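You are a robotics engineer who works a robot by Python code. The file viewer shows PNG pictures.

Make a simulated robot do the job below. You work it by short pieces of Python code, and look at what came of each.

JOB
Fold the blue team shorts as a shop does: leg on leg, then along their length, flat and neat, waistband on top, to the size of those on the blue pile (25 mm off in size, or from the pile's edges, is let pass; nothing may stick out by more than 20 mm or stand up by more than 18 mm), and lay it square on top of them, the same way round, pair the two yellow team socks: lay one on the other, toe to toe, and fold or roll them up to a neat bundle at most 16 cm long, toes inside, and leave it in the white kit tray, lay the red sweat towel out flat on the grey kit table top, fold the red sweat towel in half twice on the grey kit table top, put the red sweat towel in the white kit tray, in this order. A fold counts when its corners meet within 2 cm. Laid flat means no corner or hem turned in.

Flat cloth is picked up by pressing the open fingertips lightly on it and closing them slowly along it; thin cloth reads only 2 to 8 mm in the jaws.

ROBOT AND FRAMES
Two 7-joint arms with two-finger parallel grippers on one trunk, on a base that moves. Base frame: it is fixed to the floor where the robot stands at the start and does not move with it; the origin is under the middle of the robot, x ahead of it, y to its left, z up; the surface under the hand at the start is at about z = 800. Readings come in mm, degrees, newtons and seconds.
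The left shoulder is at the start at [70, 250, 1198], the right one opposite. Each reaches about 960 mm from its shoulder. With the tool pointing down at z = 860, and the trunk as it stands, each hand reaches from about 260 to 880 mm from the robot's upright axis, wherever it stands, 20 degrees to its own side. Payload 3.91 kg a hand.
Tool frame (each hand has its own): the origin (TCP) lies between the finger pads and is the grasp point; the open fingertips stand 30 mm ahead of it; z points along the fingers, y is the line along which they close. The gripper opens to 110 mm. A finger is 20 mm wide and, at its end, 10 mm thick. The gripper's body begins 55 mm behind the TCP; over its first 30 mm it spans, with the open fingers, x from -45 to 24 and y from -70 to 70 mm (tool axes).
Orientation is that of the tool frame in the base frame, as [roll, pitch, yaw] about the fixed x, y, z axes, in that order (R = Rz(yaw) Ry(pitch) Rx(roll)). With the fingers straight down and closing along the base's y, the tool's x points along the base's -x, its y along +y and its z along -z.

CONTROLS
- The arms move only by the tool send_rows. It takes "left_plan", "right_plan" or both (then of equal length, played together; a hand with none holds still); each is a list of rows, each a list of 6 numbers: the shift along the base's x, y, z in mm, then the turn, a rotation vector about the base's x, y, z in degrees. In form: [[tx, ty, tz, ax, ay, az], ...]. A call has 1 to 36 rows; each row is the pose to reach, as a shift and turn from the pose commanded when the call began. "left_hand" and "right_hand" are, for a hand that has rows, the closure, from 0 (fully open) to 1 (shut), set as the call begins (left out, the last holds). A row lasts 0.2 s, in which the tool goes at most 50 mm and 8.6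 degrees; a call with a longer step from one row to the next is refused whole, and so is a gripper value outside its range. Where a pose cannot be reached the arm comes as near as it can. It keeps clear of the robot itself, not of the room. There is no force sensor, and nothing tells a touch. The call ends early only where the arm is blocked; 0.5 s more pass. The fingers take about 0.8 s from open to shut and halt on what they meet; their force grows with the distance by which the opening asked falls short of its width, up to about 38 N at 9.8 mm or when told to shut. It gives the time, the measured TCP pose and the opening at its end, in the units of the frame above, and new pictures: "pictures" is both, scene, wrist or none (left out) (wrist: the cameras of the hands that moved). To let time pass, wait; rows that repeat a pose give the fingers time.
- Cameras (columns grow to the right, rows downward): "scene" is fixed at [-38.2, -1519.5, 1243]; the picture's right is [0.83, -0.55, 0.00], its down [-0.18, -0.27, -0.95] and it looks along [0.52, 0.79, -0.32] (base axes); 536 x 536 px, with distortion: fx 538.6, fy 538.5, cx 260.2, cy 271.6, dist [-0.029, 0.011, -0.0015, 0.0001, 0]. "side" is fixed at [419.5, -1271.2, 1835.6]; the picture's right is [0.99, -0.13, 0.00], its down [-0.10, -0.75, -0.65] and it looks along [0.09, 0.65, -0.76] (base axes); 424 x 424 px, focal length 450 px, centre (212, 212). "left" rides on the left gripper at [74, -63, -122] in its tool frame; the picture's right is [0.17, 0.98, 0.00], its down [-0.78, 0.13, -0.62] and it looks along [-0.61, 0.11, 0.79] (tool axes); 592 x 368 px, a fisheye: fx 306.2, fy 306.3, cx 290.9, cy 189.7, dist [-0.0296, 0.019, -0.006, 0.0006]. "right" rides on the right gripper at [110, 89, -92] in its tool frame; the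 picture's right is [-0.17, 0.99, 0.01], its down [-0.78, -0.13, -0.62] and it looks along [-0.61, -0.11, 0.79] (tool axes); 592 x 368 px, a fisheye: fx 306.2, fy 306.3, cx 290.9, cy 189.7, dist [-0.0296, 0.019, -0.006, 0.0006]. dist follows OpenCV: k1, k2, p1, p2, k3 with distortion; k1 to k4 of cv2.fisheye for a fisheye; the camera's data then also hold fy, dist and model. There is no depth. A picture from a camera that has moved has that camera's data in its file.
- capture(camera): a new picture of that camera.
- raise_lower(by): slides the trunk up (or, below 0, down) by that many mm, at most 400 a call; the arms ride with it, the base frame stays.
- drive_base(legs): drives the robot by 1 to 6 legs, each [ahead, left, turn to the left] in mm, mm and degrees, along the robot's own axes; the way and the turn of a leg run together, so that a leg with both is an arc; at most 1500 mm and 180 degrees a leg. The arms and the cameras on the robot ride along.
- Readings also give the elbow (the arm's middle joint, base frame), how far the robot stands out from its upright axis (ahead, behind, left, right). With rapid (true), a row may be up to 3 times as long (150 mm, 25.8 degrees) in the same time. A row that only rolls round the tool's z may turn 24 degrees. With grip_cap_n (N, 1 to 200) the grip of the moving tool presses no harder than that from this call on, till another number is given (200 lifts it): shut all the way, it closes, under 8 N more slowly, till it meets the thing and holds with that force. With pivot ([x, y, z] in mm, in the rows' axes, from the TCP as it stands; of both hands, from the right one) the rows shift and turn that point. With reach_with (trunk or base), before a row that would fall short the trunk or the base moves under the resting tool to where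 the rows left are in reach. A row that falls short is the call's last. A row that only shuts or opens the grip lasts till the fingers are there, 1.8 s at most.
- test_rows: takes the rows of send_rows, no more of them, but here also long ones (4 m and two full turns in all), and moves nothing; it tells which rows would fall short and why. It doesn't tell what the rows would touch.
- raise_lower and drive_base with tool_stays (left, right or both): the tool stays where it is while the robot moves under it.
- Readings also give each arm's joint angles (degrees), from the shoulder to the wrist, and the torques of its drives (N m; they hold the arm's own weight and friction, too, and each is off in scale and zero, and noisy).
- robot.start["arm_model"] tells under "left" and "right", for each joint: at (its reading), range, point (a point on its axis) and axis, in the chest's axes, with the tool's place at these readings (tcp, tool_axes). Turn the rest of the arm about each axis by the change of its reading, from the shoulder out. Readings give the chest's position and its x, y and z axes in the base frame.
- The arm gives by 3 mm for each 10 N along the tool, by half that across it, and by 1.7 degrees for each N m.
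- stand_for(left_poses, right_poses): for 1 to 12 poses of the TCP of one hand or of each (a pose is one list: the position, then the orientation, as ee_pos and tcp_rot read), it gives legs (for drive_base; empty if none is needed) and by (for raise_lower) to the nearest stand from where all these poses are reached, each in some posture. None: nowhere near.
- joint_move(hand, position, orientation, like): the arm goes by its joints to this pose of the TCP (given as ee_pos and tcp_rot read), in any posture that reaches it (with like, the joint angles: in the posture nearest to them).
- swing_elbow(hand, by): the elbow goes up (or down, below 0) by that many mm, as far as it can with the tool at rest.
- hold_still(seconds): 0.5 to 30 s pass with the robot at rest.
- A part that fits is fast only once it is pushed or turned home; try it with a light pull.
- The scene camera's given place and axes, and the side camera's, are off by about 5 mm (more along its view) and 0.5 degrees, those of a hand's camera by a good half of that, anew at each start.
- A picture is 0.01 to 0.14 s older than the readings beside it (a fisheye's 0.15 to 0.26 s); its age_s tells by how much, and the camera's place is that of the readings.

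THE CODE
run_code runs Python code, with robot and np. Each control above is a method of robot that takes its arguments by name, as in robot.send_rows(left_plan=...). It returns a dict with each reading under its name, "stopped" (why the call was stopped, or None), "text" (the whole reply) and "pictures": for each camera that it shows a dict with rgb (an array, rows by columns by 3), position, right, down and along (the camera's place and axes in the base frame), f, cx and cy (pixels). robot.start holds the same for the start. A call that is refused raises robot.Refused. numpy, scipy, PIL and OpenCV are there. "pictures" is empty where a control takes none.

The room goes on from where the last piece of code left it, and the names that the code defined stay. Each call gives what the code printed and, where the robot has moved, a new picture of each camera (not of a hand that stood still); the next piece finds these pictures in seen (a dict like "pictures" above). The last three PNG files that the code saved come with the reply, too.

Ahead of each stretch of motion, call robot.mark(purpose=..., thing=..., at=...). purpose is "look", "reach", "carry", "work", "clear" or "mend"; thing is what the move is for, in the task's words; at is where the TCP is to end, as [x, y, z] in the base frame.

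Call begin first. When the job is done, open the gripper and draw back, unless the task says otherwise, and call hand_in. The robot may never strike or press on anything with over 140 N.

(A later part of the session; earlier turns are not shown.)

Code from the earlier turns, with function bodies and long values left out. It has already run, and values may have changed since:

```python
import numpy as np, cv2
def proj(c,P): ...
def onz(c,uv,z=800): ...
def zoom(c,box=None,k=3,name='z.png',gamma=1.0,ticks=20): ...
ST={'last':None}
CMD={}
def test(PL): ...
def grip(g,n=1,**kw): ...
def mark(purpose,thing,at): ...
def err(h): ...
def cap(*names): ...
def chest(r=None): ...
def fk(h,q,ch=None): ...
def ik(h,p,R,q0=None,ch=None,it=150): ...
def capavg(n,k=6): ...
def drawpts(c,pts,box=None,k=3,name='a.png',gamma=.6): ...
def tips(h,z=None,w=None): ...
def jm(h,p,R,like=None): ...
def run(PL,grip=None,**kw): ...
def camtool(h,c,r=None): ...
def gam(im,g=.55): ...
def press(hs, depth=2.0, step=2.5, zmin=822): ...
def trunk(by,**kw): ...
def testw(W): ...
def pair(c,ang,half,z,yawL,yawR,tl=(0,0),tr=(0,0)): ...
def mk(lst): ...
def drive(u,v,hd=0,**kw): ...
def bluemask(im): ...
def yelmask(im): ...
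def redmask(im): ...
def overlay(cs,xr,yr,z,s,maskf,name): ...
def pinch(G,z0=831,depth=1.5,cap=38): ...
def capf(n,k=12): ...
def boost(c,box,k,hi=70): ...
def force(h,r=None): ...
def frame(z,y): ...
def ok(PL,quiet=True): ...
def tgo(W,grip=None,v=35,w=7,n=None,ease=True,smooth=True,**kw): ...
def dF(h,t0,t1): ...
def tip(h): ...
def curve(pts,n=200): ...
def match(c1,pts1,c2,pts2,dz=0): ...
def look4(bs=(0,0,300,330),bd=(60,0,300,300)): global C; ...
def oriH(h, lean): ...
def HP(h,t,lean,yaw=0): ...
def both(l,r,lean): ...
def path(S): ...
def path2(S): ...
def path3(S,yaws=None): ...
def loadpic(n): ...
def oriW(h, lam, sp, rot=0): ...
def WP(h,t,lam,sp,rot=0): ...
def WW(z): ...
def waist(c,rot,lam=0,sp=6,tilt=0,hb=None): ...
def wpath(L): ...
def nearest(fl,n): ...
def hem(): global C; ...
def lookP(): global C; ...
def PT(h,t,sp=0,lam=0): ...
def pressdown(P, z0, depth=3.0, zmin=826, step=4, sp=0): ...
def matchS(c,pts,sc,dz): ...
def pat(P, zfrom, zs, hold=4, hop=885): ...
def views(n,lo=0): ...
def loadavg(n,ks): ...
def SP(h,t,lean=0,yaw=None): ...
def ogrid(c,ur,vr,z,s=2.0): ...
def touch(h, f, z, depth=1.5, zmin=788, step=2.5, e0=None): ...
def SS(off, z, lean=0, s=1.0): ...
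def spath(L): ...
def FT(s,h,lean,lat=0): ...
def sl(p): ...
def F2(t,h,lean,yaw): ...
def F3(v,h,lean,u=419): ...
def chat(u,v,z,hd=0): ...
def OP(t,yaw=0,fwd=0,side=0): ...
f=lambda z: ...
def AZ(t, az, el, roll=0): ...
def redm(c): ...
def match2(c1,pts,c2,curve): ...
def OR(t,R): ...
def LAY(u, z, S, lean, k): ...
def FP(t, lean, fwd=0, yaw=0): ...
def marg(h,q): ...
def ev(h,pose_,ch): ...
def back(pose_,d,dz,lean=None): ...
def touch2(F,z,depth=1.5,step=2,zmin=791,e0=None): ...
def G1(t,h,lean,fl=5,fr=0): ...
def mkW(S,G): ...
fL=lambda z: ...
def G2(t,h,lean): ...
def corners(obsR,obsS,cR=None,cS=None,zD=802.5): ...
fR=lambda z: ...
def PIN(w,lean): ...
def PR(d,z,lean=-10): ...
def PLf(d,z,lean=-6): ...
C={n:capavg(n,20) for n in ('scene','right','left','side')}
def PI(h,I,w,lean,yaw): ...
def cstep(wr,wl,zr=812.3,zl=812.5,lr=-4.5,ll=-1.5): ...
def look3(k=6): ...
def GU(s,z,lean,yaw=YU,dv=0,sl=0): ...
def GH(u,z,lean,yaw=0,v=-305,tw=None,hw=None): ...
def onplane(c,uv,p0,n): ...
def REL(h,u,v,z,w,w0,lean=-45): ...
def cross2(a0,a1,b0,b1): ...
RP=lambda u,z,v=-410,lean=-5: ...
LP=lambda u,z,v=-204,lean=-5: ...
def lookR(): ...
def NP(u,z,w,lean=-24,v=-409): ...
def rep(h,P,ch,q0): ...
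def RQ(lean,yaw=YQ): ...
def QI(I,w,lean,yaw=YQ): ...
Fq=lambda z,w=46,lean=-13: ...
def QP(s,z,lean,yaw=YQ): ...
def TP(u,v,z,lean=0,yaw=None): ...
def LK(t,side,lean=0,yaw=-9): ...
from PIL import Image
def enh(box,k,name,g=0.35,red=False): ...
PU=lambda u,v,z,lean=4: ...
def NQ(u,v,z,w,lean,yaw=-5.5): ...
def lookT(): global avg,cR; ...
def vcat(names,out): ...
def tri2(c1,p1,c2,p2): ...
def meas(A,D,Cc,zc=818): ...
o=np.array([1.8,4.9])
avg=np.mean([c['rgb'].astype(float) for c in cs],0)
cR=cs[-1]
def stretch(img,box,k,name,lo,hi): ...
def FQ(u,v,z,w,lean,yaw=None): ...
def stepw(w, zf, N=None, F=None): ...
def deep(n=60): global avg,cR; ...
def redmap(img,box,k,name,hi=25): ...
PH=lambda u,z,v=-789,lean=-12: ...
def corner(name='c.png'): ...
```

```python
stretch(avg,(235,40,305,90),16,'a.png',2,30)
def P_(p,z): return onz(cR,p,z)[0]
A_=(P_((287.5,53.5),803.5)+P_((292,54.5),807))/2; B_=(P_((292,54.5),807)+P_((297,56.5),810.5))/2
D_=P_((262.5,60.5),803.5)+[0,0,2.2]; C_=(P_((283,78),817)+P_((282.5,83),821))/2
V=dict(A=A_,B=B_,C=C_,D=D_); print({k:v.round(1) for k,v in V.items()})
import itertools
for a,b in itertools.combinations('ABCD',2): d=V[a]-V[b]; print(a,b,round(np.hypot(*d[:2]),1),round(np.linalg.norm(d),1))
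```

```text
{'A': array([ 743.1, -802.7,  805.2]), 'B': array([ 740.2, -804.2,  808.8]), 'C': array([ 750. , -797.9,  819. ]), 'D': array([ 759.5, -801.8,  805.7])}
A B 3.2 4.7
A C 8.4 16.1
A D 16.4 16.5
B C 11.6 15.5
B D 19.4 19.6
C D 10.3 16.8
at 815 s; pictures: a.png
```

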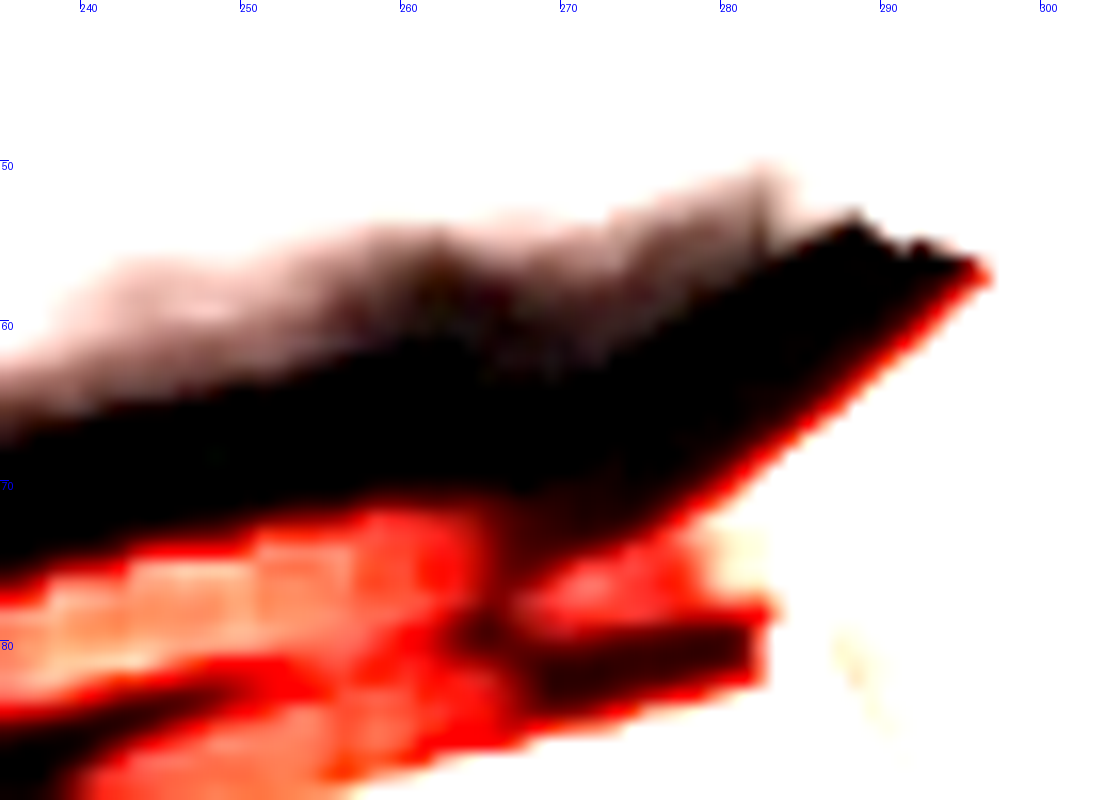

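```python
stretch(avg,(85,95,175,160),13,'a.png',0,40)
stretch(C['scene']['rgb'],(375,365,435,402),19,'c.png',0,90)
for p in ((309,300),(302,380),(322,150)): print('room wall',onz(C['side'],p,800).round(0))
for u in (860,870,880,890,900): print(u,[ (proj(cR,np.array([[u,-806,z]],float))[0]).round(0) for z in (805,818,830)], (proj(C['scene'],np.array([[u,-806,818.]]))[0]-o).round(1))
```

```text
room wall [[ 950. -418.  800.]]
room wall [[ 952. -630.  800.]]
room wall [[944. 177. 800.]]
860 [array([127., 109.]), array([124., 125.]), array([122., 141.])] [402.6 386.2]
870 [array([118., 114.]), array([115., 129.]), array([113., 145.])] [408.7 385.4]
880 [array([109., 118.]), array([106., 133.]), array([104., 149.])] [414.8 384.6]
890 [array([100., 122.]), array([ 98., 137.]), array([ 95., 152.])] [420.8 383.8]
900 [array([ 93., 126.]), array([ 90., 141.]), array([ 87., 156.])] [426.8 382.9]
at 815 s; pictures: a.png, c.png
```

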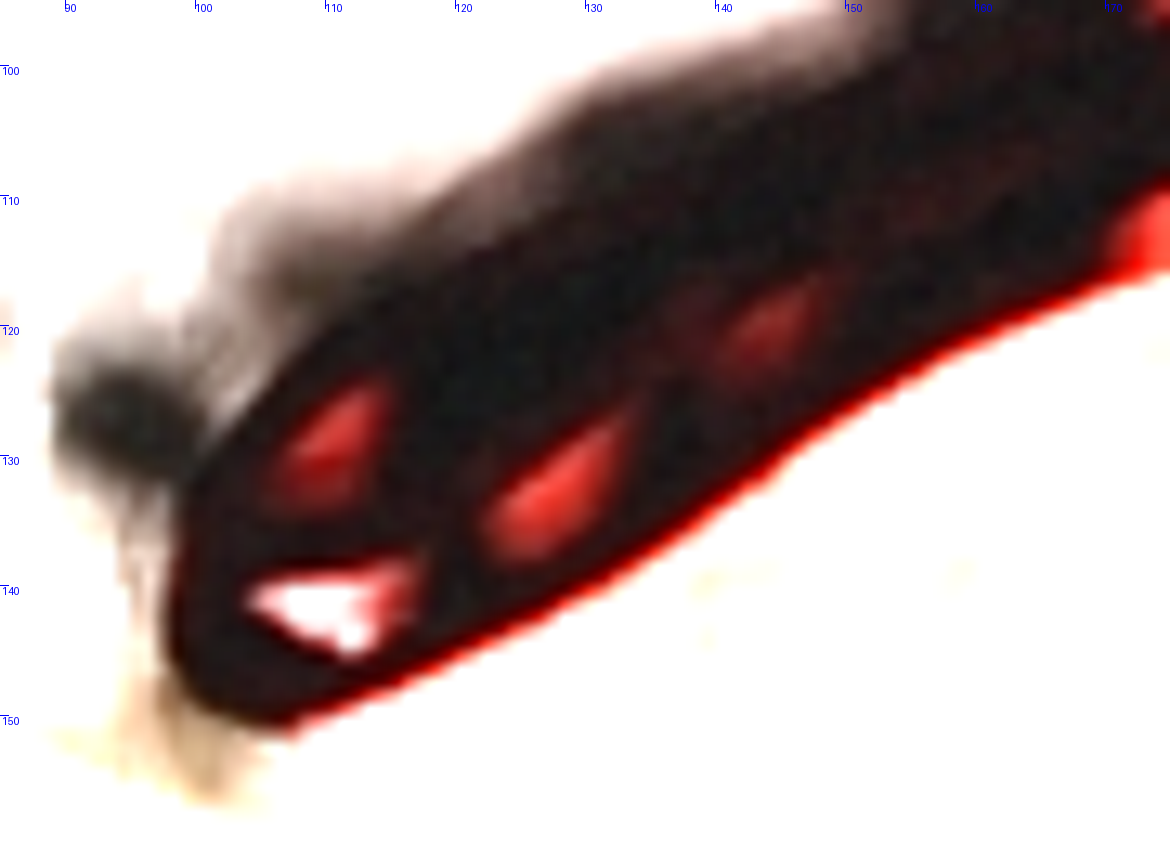

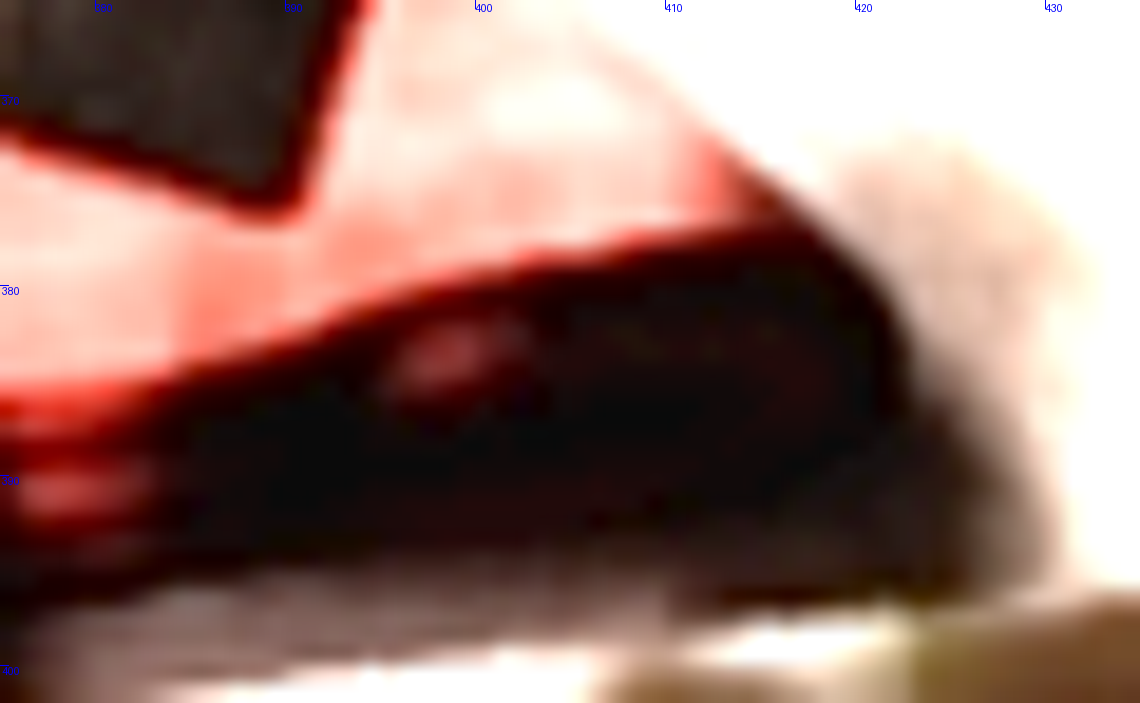

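```python
mark('mend','red sweat towel',[800,-780,820])
tgo({'right':[PH(816,845,-780,-4),PH(818,830,-780,-4)]},v=16)
tgo({'right':[PH(818,819.5,-780,-4),PH(818,819,-780,-4),PH(800,819,-780,-4),PH(800,820,-780,-4),PH(800,832,-780,-4)]},v=5,smooth=False)
tgo({'right':[PH(820,841,-785,-1),PH(848,839,-790,2)]},v=12)
deep(30); corner('c.png'); zoom(C['scene'],(280,350,435,410),8,'b.png',0.4,10); enh((170,100,480,190),4,'a.png',0.35); print(err('right'))
```

```text
[0.7 0.3 0.5]
at 822 s; pictures: scene, right, side, c.png, b.png, a.png
```

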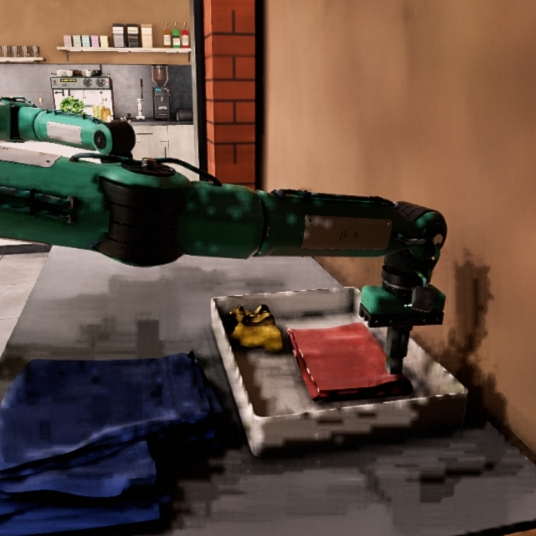

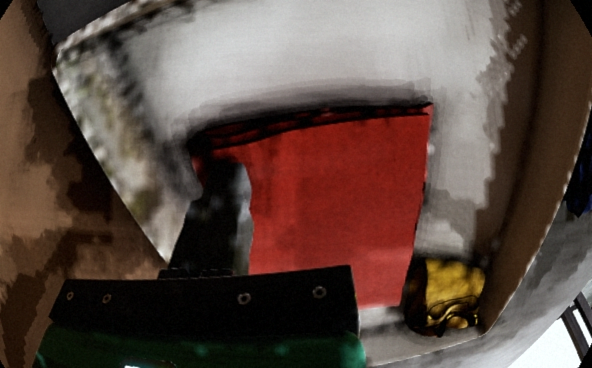

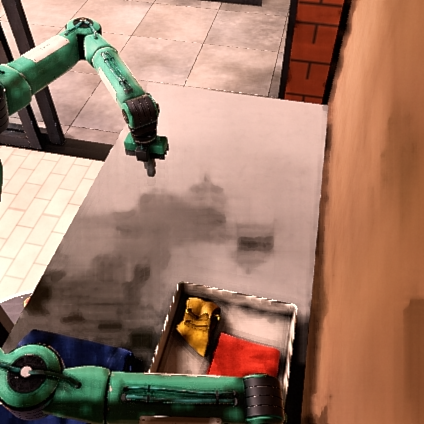

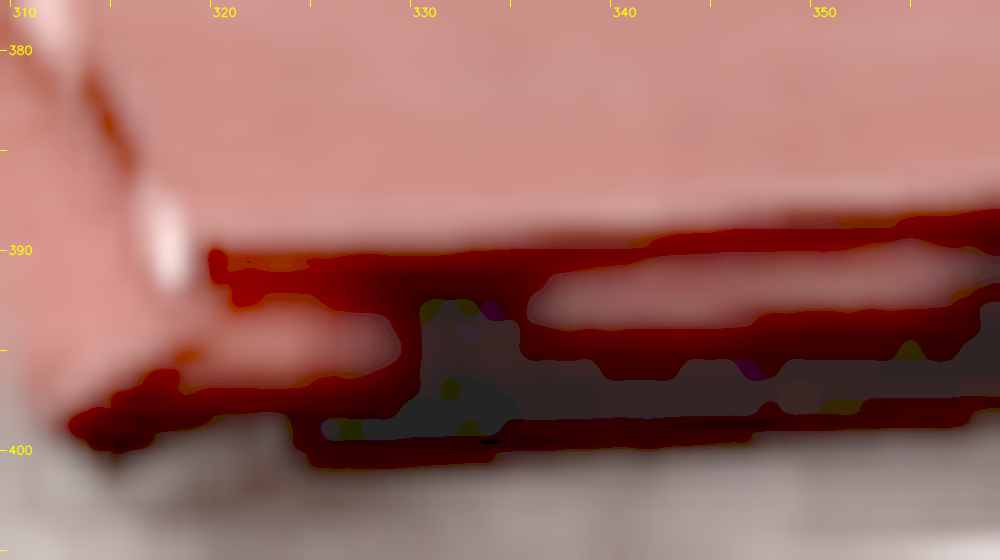

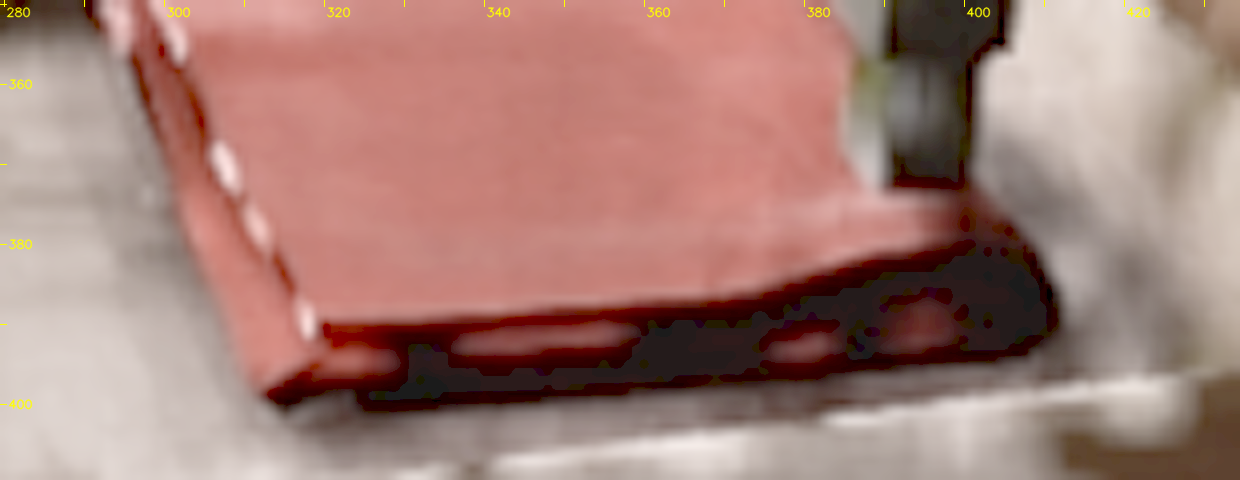

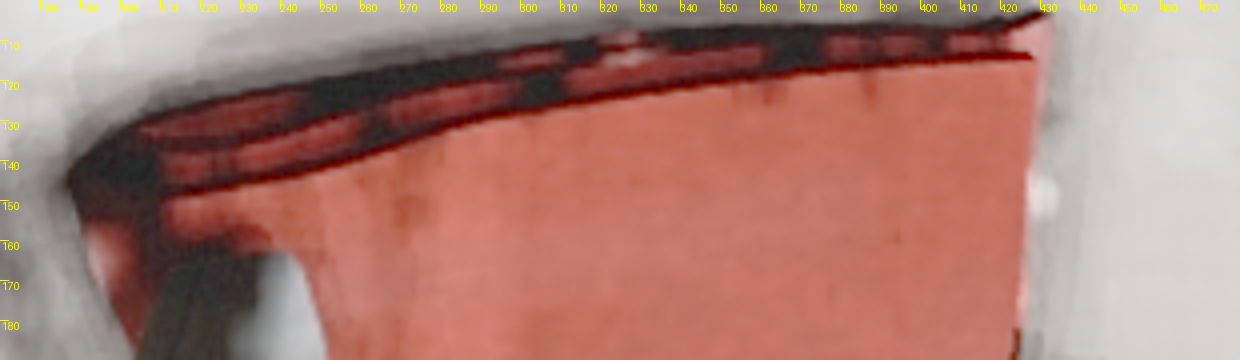

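```python
def corner(name='c.png'): zoom(C['scene'],(303,380,353,406),20,name,0.35,5)
corner('d.png'); enh((405,90,445,125),20,'e.png',0.35)
mark('mend','red sweat towel',[863,-790,824])
tgo({'right':[PH(850,832,-790,2),PH(856,823.8,-790,2),PH(863,823.6,-790,2)]},v=3,smooth=False)
deep(30); corner('c.png'); vcat(['d.png','c.png'],'c.png'); zoom(C['scene'],(280,350,435,410),8,'b.png',0.4,10); enh((400,90,470,135),15,'a.png',0.35); print(err('right'))
```

```text
10 rows: right hand would fall short: row 7, 8, 9, 10 (row 7: the arm is stretched; short by 4.0 mm and 0.0 degrees; the last pose is in reach with the trunk moved by -100.0 mm; with reach_with the robot looks for a place from which the rows are in reach)
Traceback (most recent call last):
  File "code338", line 4, in <module>
    tgo({'right':[PH(850,832,-790,2),PH(856,823.8,-790,2),PH(863,823.6,-790,2)]},v=3,smooth=False)
    ~~~^^^^^^^^^^^^^^^^^^^^^^^^^^^^^^^^^^^^^^^^^^^^^^^^^^^^^^^^^^^^^^^^^^^^^^^^^^^^^^^^^^^^^^^^^^^
  File "code75", line 9, in tgo
    if not ok(PL): raise RuntimeError('not in reach; nothing moved')
                   ^^^^^^^^^^^^^^^^^^^^^^^^^^^^^^^^^^^^^^^^^^^^^^^^^
RuntimeError: not in reach; nothing moved
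at 822 s; pictures: scene, side, d.png, e.png
```

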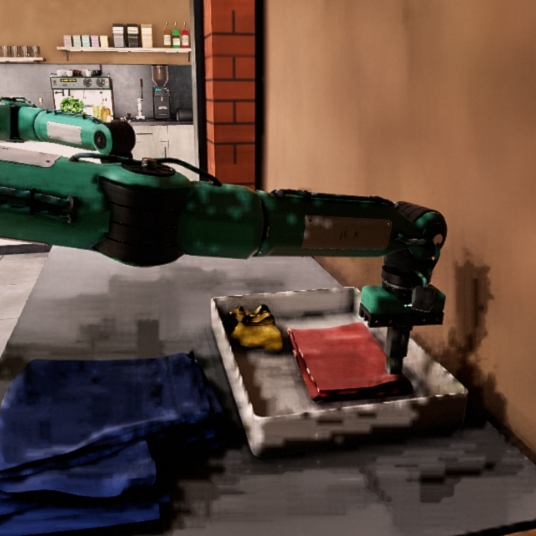

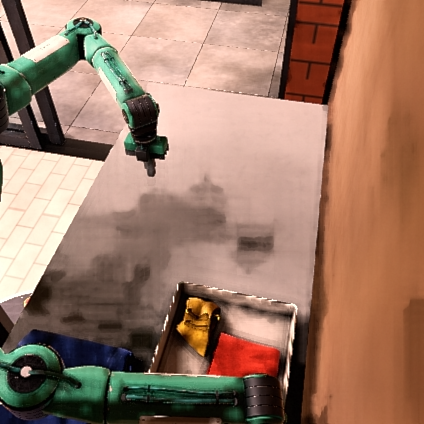

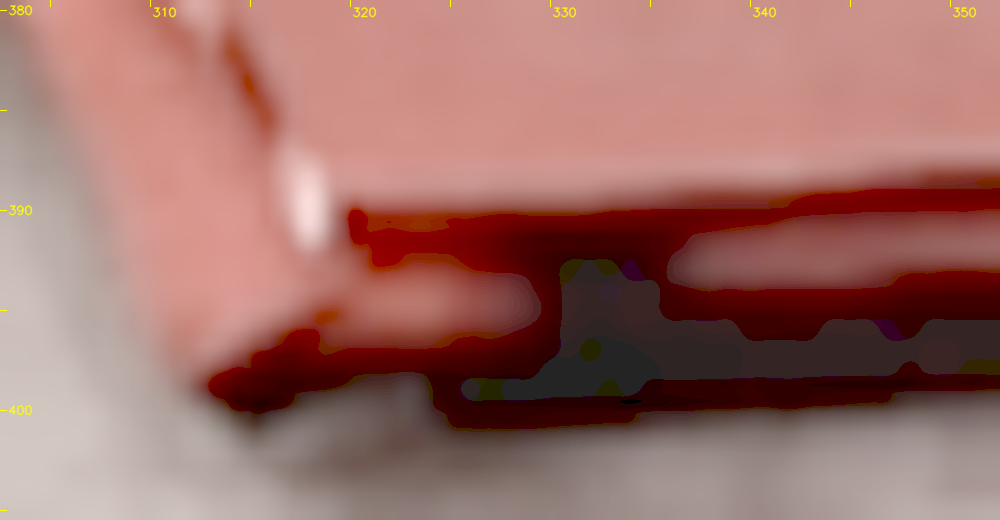

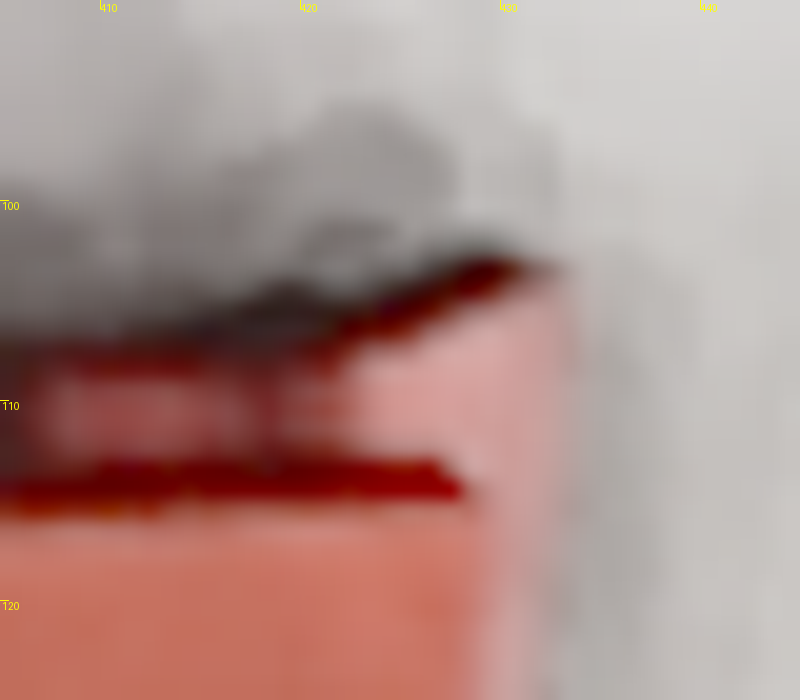

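```python
tgo({'right':[PH(851,832,-790,-3),PH(857,824.2,-790,-4),PH(864,824.0,-790,-4)]},v=3,smooth=False)
deep(30); corner('c.png'); vcat(['d.png','c.png'],'c.png'); zoom(C['scene'],(280,350,435,410),8,'b.png',0.4,10); enh((410,95,480,140),15,'a.png',0.35); print(err('right'))
```

```text
[-0.6  0.4  0.1]
at 824 s; pictures: scene, right, side, c.png, b.png, a.png
```

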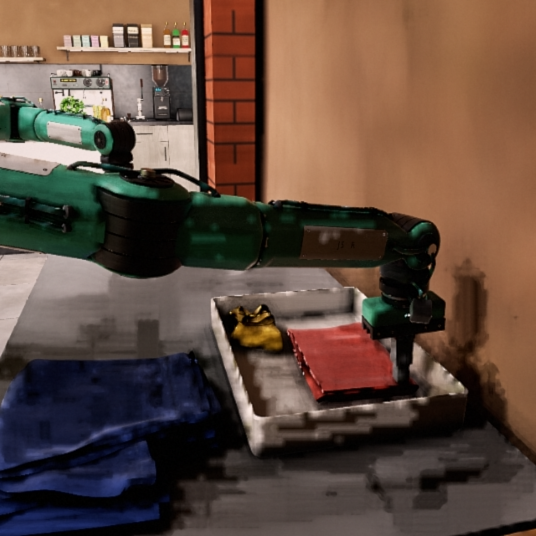

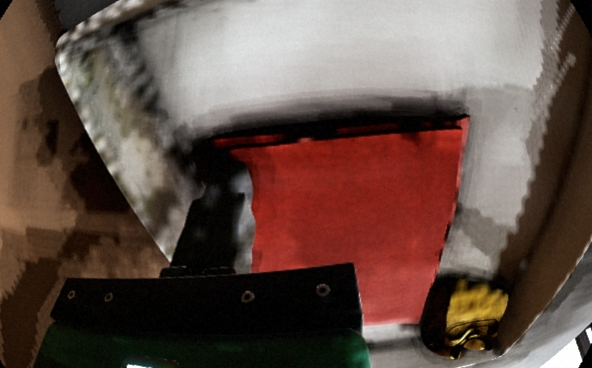

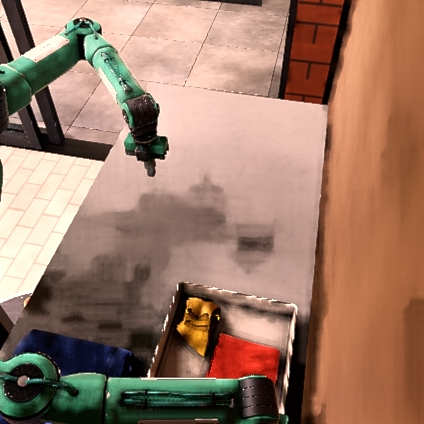

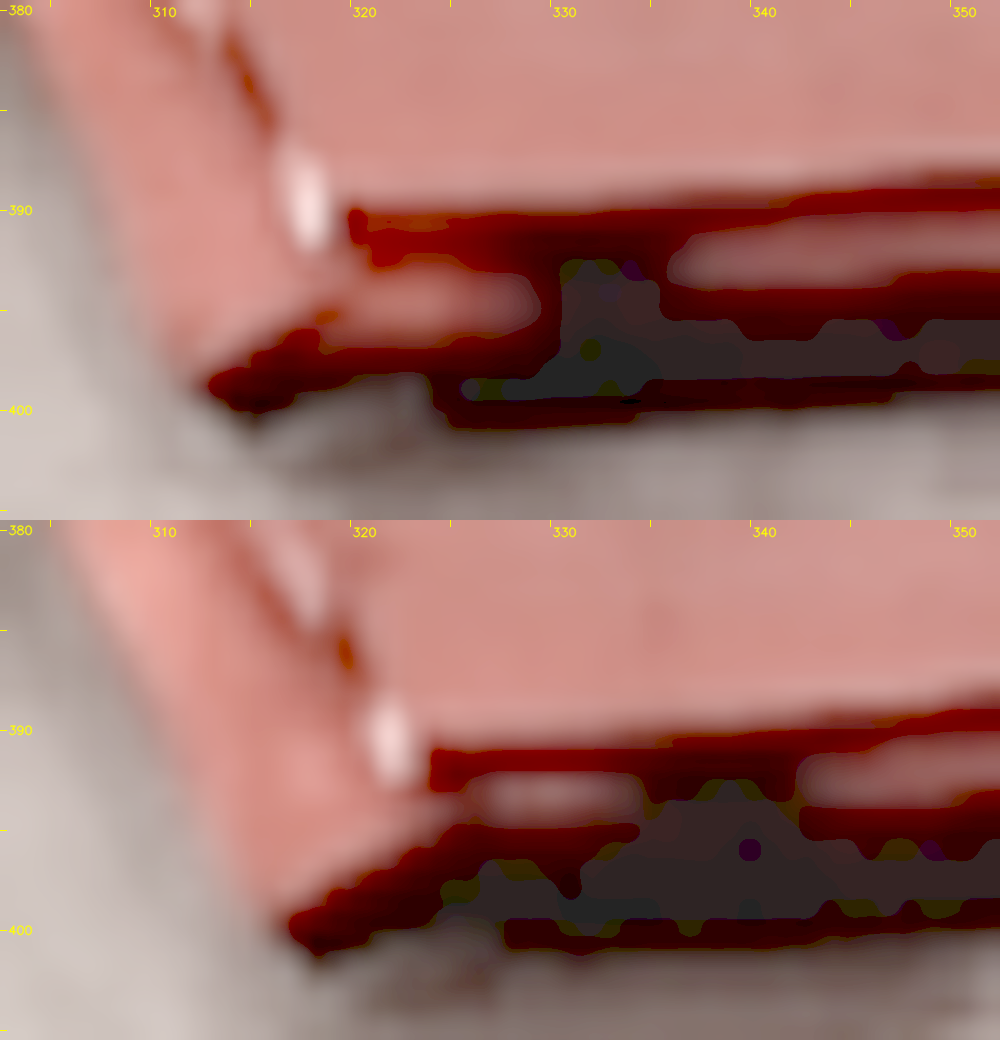

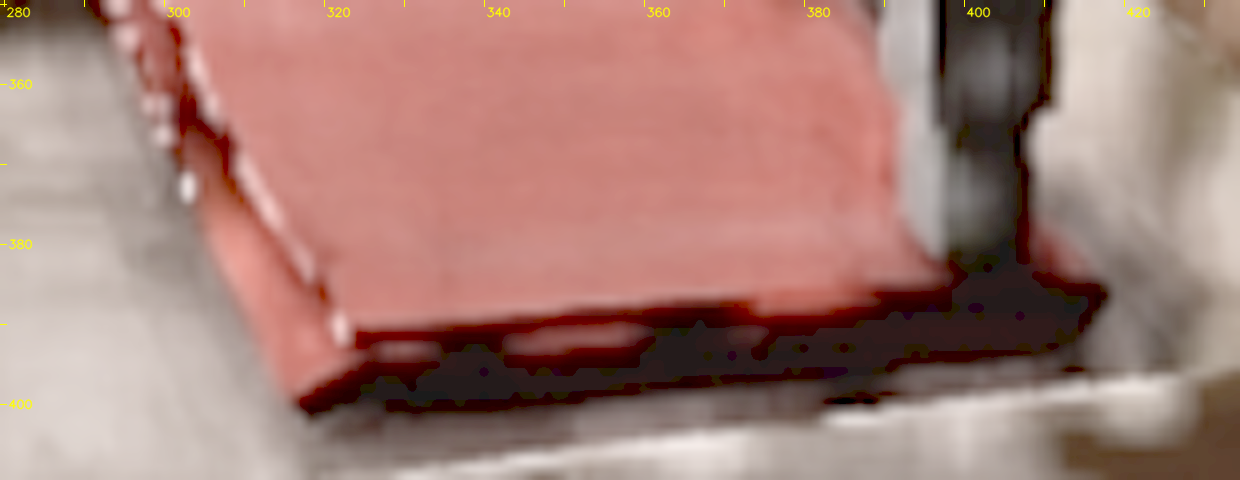

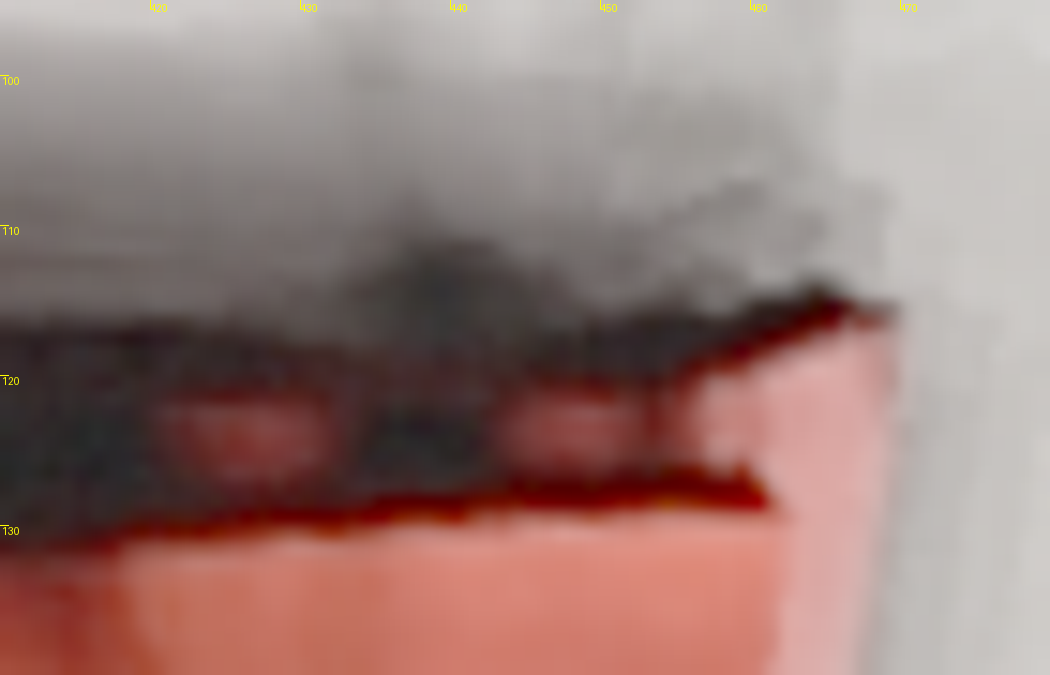

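```python
corner('d.png')
tgo({'right':[PH(875,824.4,-790,-9)]},v=2.5)
deep(30); corner('c.png'); vcat(['d.png','c.png'],'c.png'); zoom(C['scene'],(280,350,435,410),8,'b.png',0.4,10); enh((420,95,490,140),15,'a.png',0.35); print(err('right'))
```

```text
[-0.4  0.5  0.1]
at 826 s; pictures: scene, right, side, c.png, b.png, a.png
```

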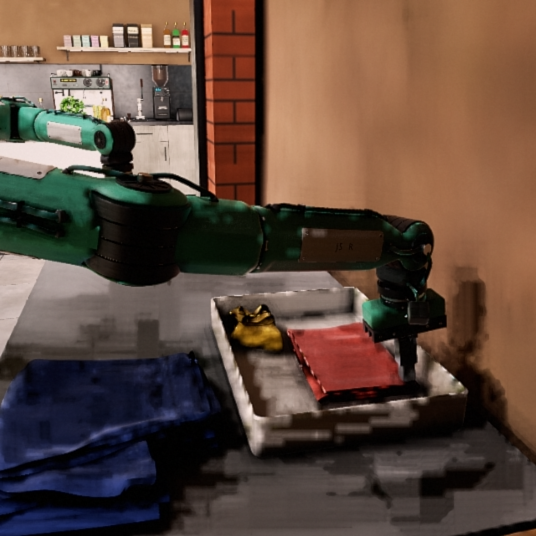

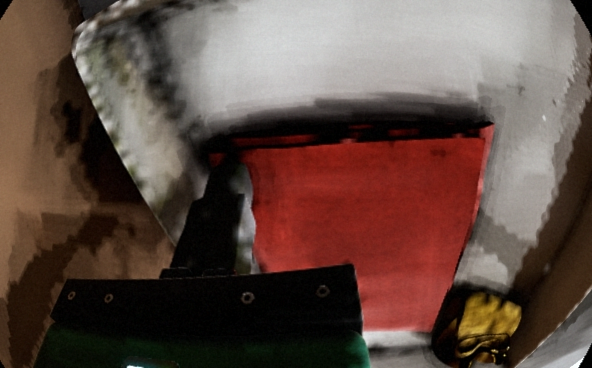

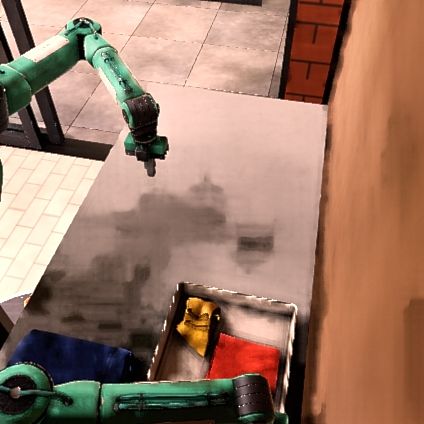

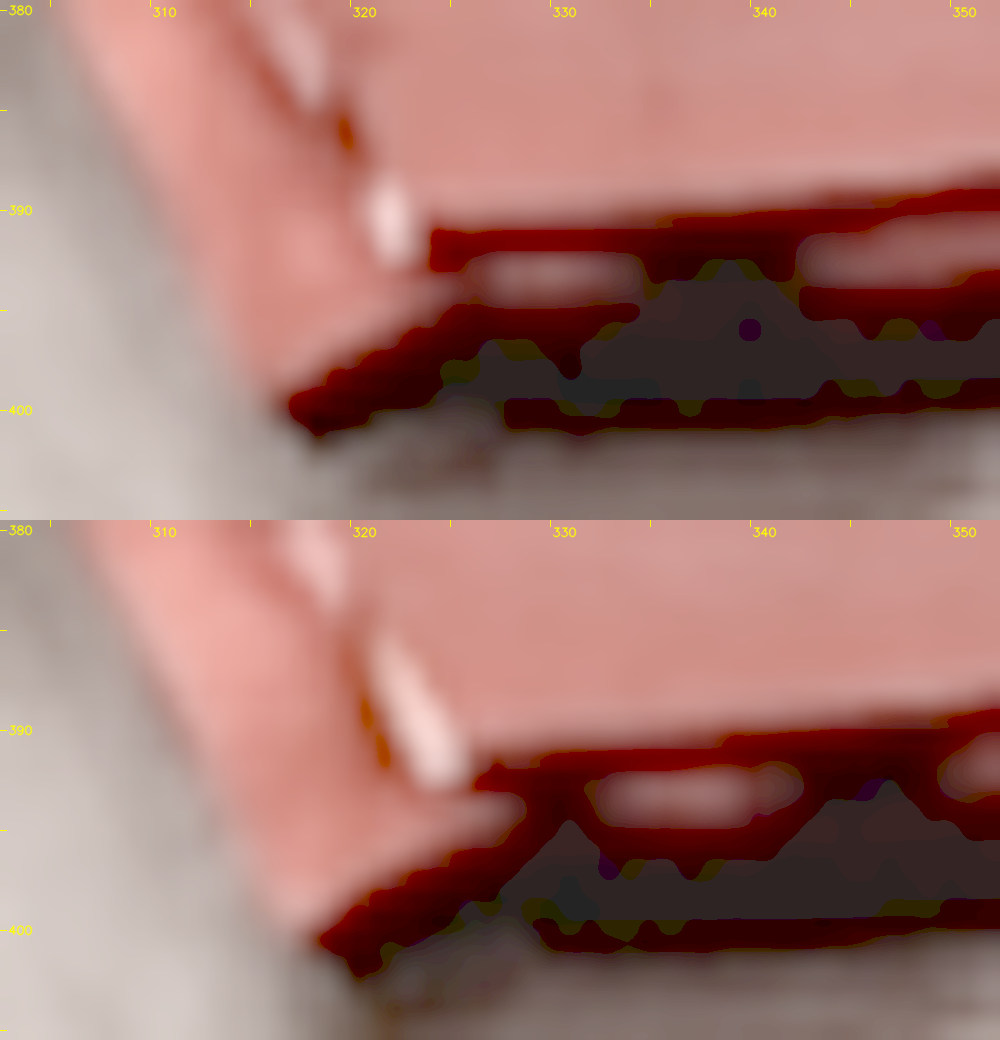

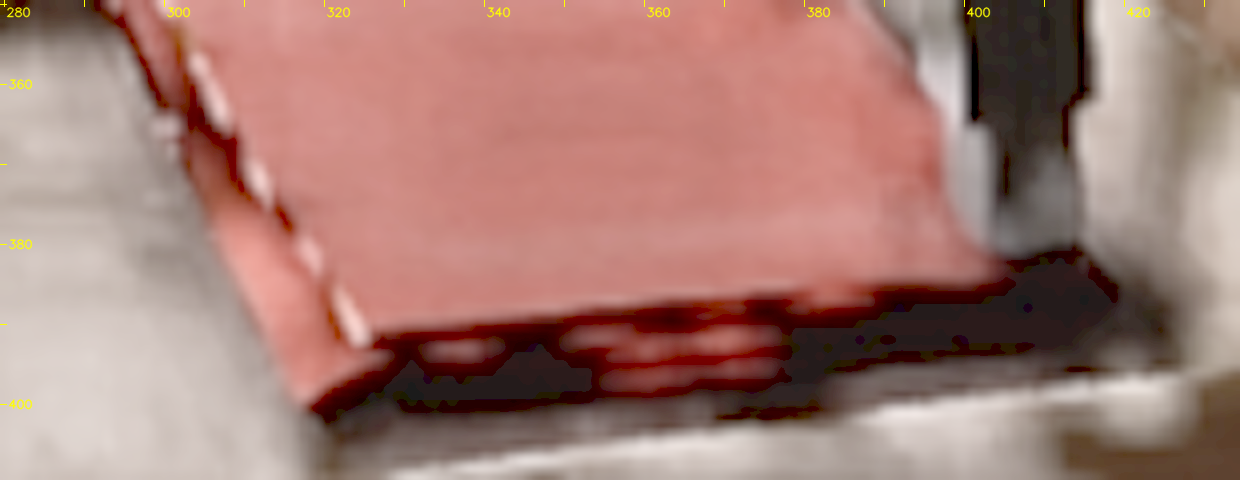

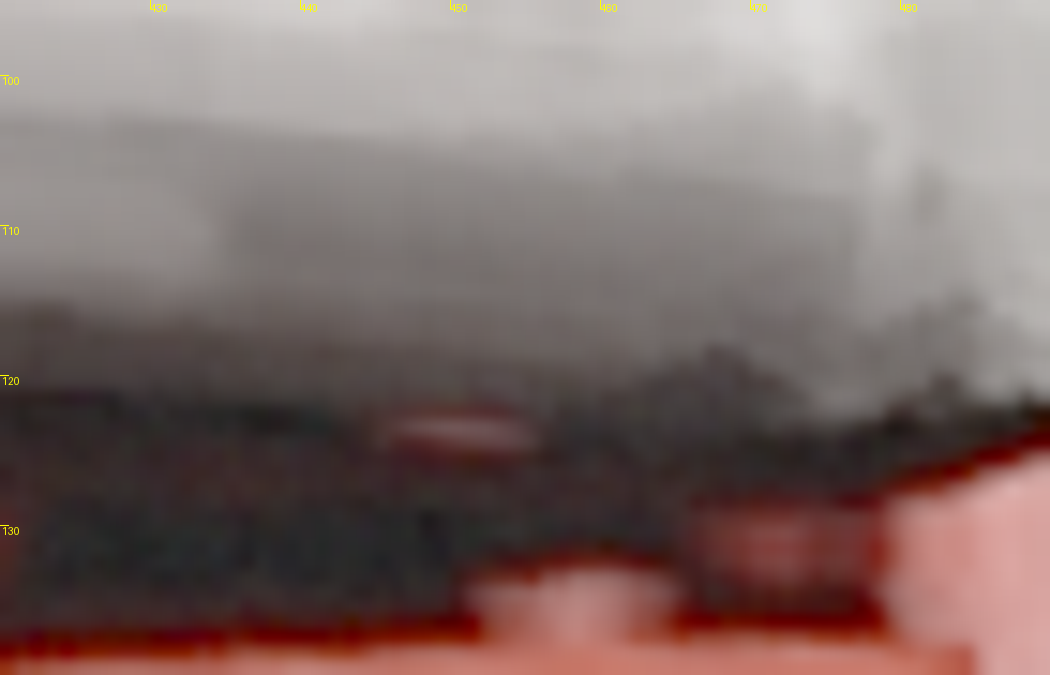

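```python
mark('clear','red sweat towel',[783,-782,866])
tgo({'right':[PH(874,838,-790,-10),PH(858,857,-788,-10),LK([775,-784,866],35)]},v=20)
deep(80)
enh((205,30,315,110),11,'a.png',0.35)
corner('c.png'); stretch(avg,(225,40,305,95),14,'b.png',2,45)
```

```text
at 829 s; pictures: scene, right, side, a.png, c.png, b.png
```

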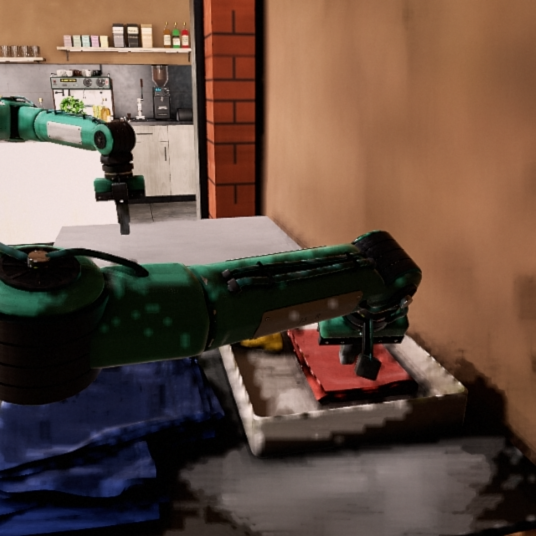

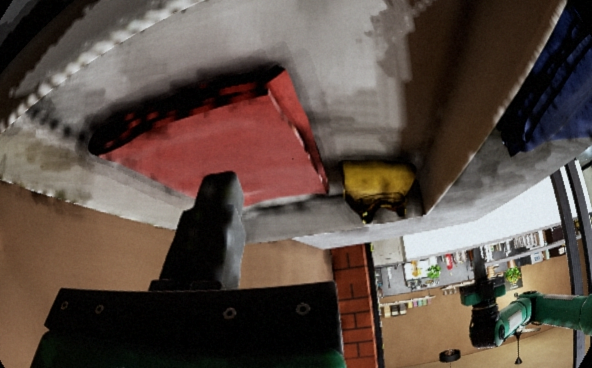

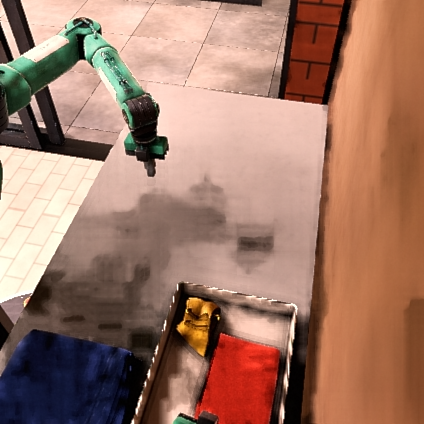

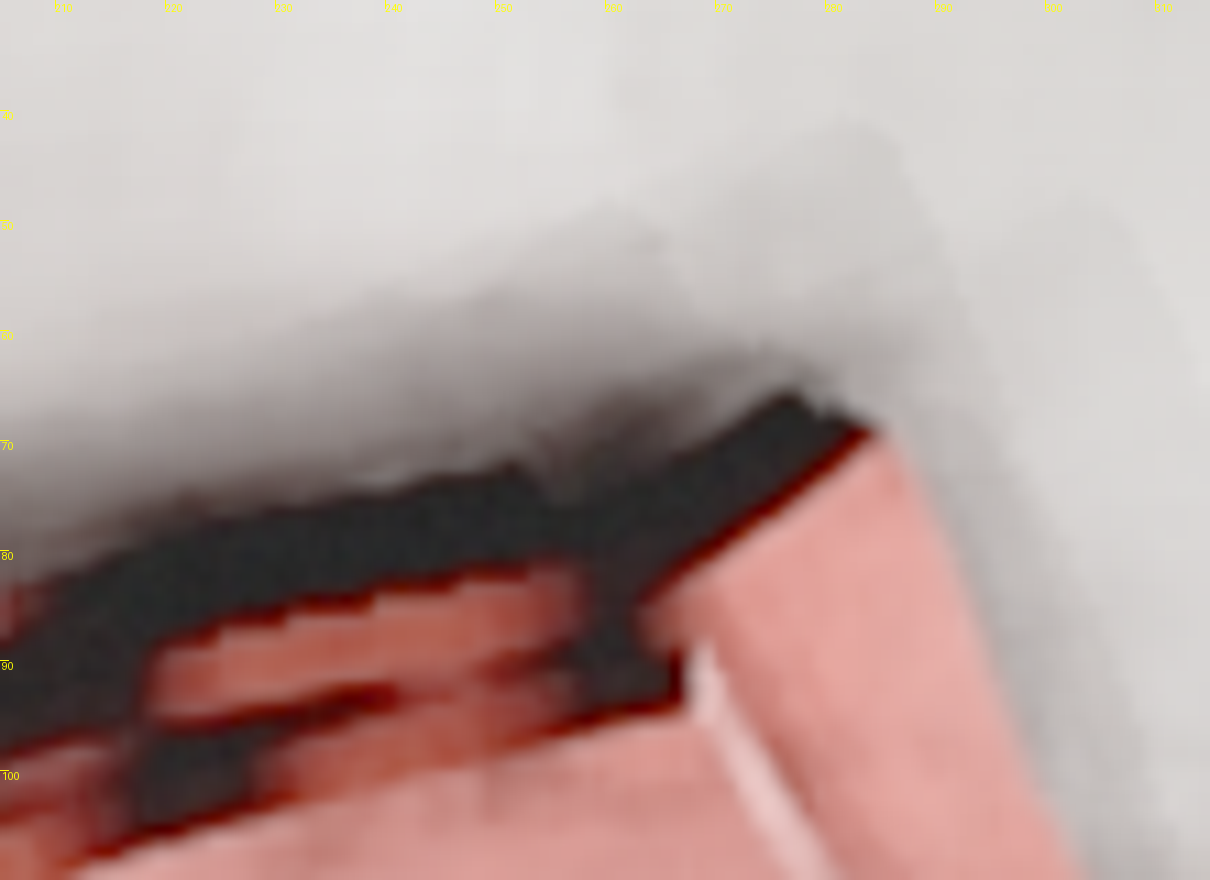

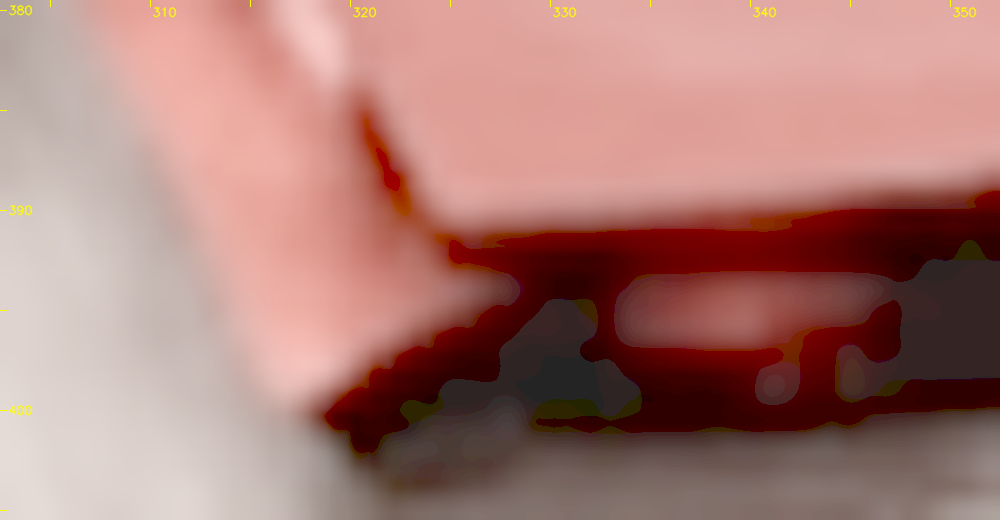

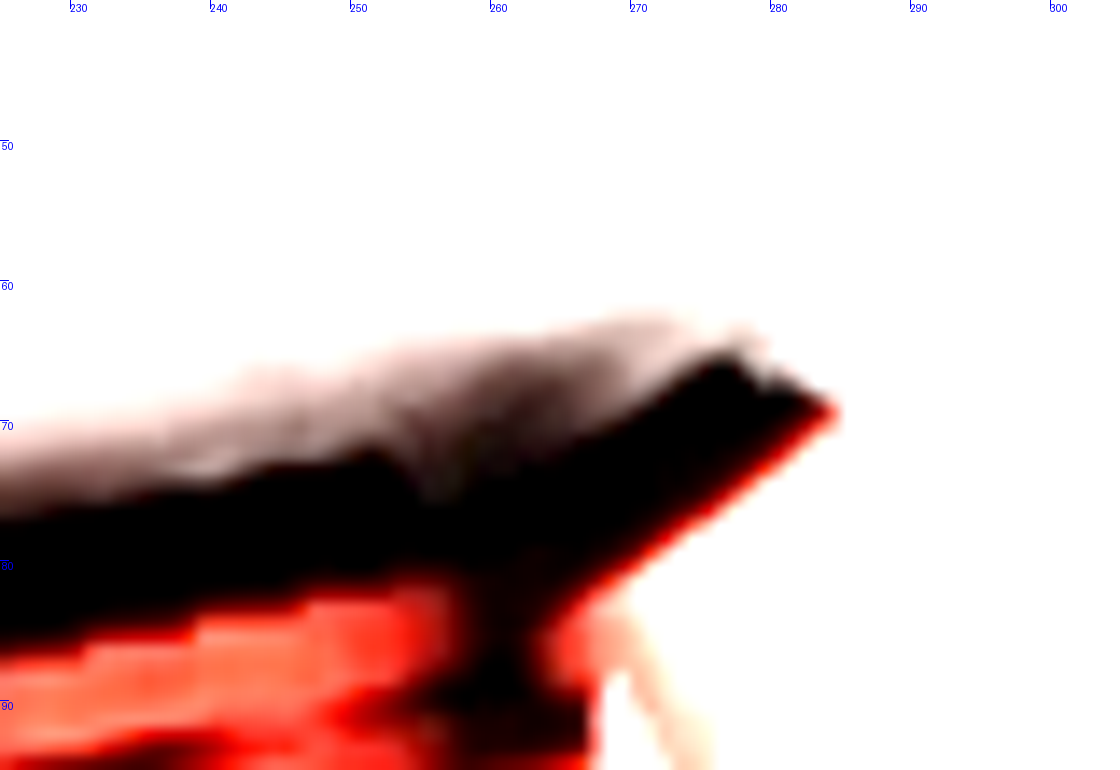

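```python
A_=(P_((277,64.7),803.5)+P_((279.5,67.5),806.5))/2; B_=(P_((280,66.5),806.5)+P_((285,69.3),810))/2
D_=(P_((252,71.7),803.5)+P_((255,76.5),807.5))/2; C_=(P_((267.5,88.5),816)+P_((267.3,94),820))/2
V=dict(A=A_,B=B_,C=C_,D=D_); print({k:v.round(1) for k,v in V.items()})
for a,b in itertools.combinations('ABCD',2): d=V[a]-V[b]; print(a,b,round(np.hypot(*d[:2]),1),round(np.linalg.norm(d),1))
enh((290,130,370,215),11,'a.png',0.4)
```

```text
{'A': array([ 731.2, -800.6,  805. ]), 'B': array([ 728.5, -801.7,  808.2]), 'C': array([ 740.3, -796.6,  818. ]), 'D': array([ 746.7, -800.6,  805.5])}
A B 2.9 4.3
A C 9.9 16.4
A D 15.5 15.5
B C 12.8 16.1
B D 18.2 18.4
C D 7.6 14.6
at 829 s; pictures: a.png
```

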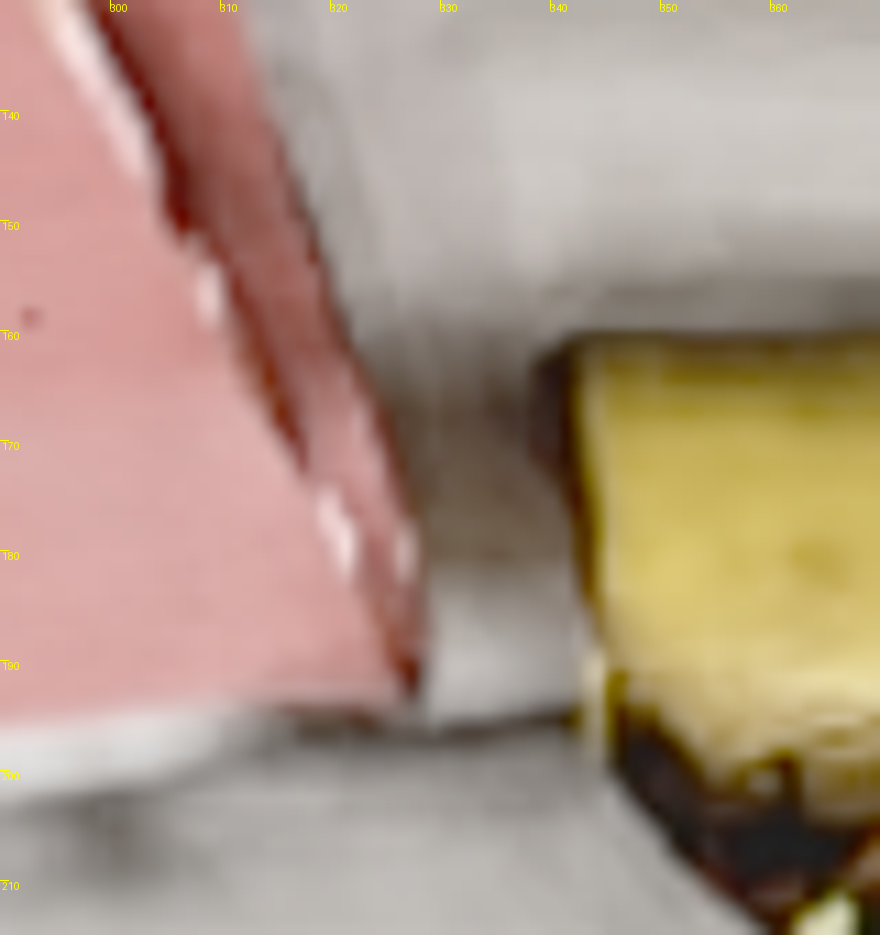

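```python
mark('clear','red sweat towel',[610,-790,1030])
L0=CMD['left']; L1=(L0[0]+np.array([-15,0,40.]),L0[1])
tgo({'right':[LK([755,-786,930],22),SP('right',[690,-790,1005],-8,-3.5),SP('right',[610,-790,1030],-8,-3.5)],'left':[L1]},grip={'right':110,'left':110},v=35)
deep(16); C['side']=capavg('side',16)
print(ST['last']['right_gripper_width'],ST['last']['left_gripper_width'],tip('right'),tip('left'))
Image.fromarray((255*(avg/255)**0.55).clip(0,255).astype(np.uint8)).resize((1184,736),Image.BICUBIC).save('a.png')
zoom(C['scene'],(0,270,500,536),3,'b.png',0.6,20)
zoom(C['side'],(0,270,330,424),4,'c.png',0.6,20)
```

```text
Traceback (most recent call last):
  File "code343", line 3, in <module>
    tgo({'right':[LK([755,-786,930],22),SP('right',[690,-790,1005],-8,-3.5),SP('right',[610,-790,1030],-8,-3.5)],'left':[L1]},grip={'right':110,'left':110},v=35)
    ~~~^^^^^^^^^^^^^^^^^^^^^^^^^^^^^^^^^^^^^^^^^^^^^^^^^^^^^^^^^^^^^^^^^^^^^^^^^^^^^^^^^^^^^^^^^^^^^^^^^^^^^^^^^^^^^^^^^^^^^^^^^^^^^^^^^^^^^^^^^^^^^^^^^^^^^^^^^^
  File "code75", line 8, in tgo
    PL=plan(W,v,w,n,ease,smooth)
ValueError: The length of `y` along `axis`=0 doesn't match the length of `x`
at 829 s; pictures: none, as the robot has not moved
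```

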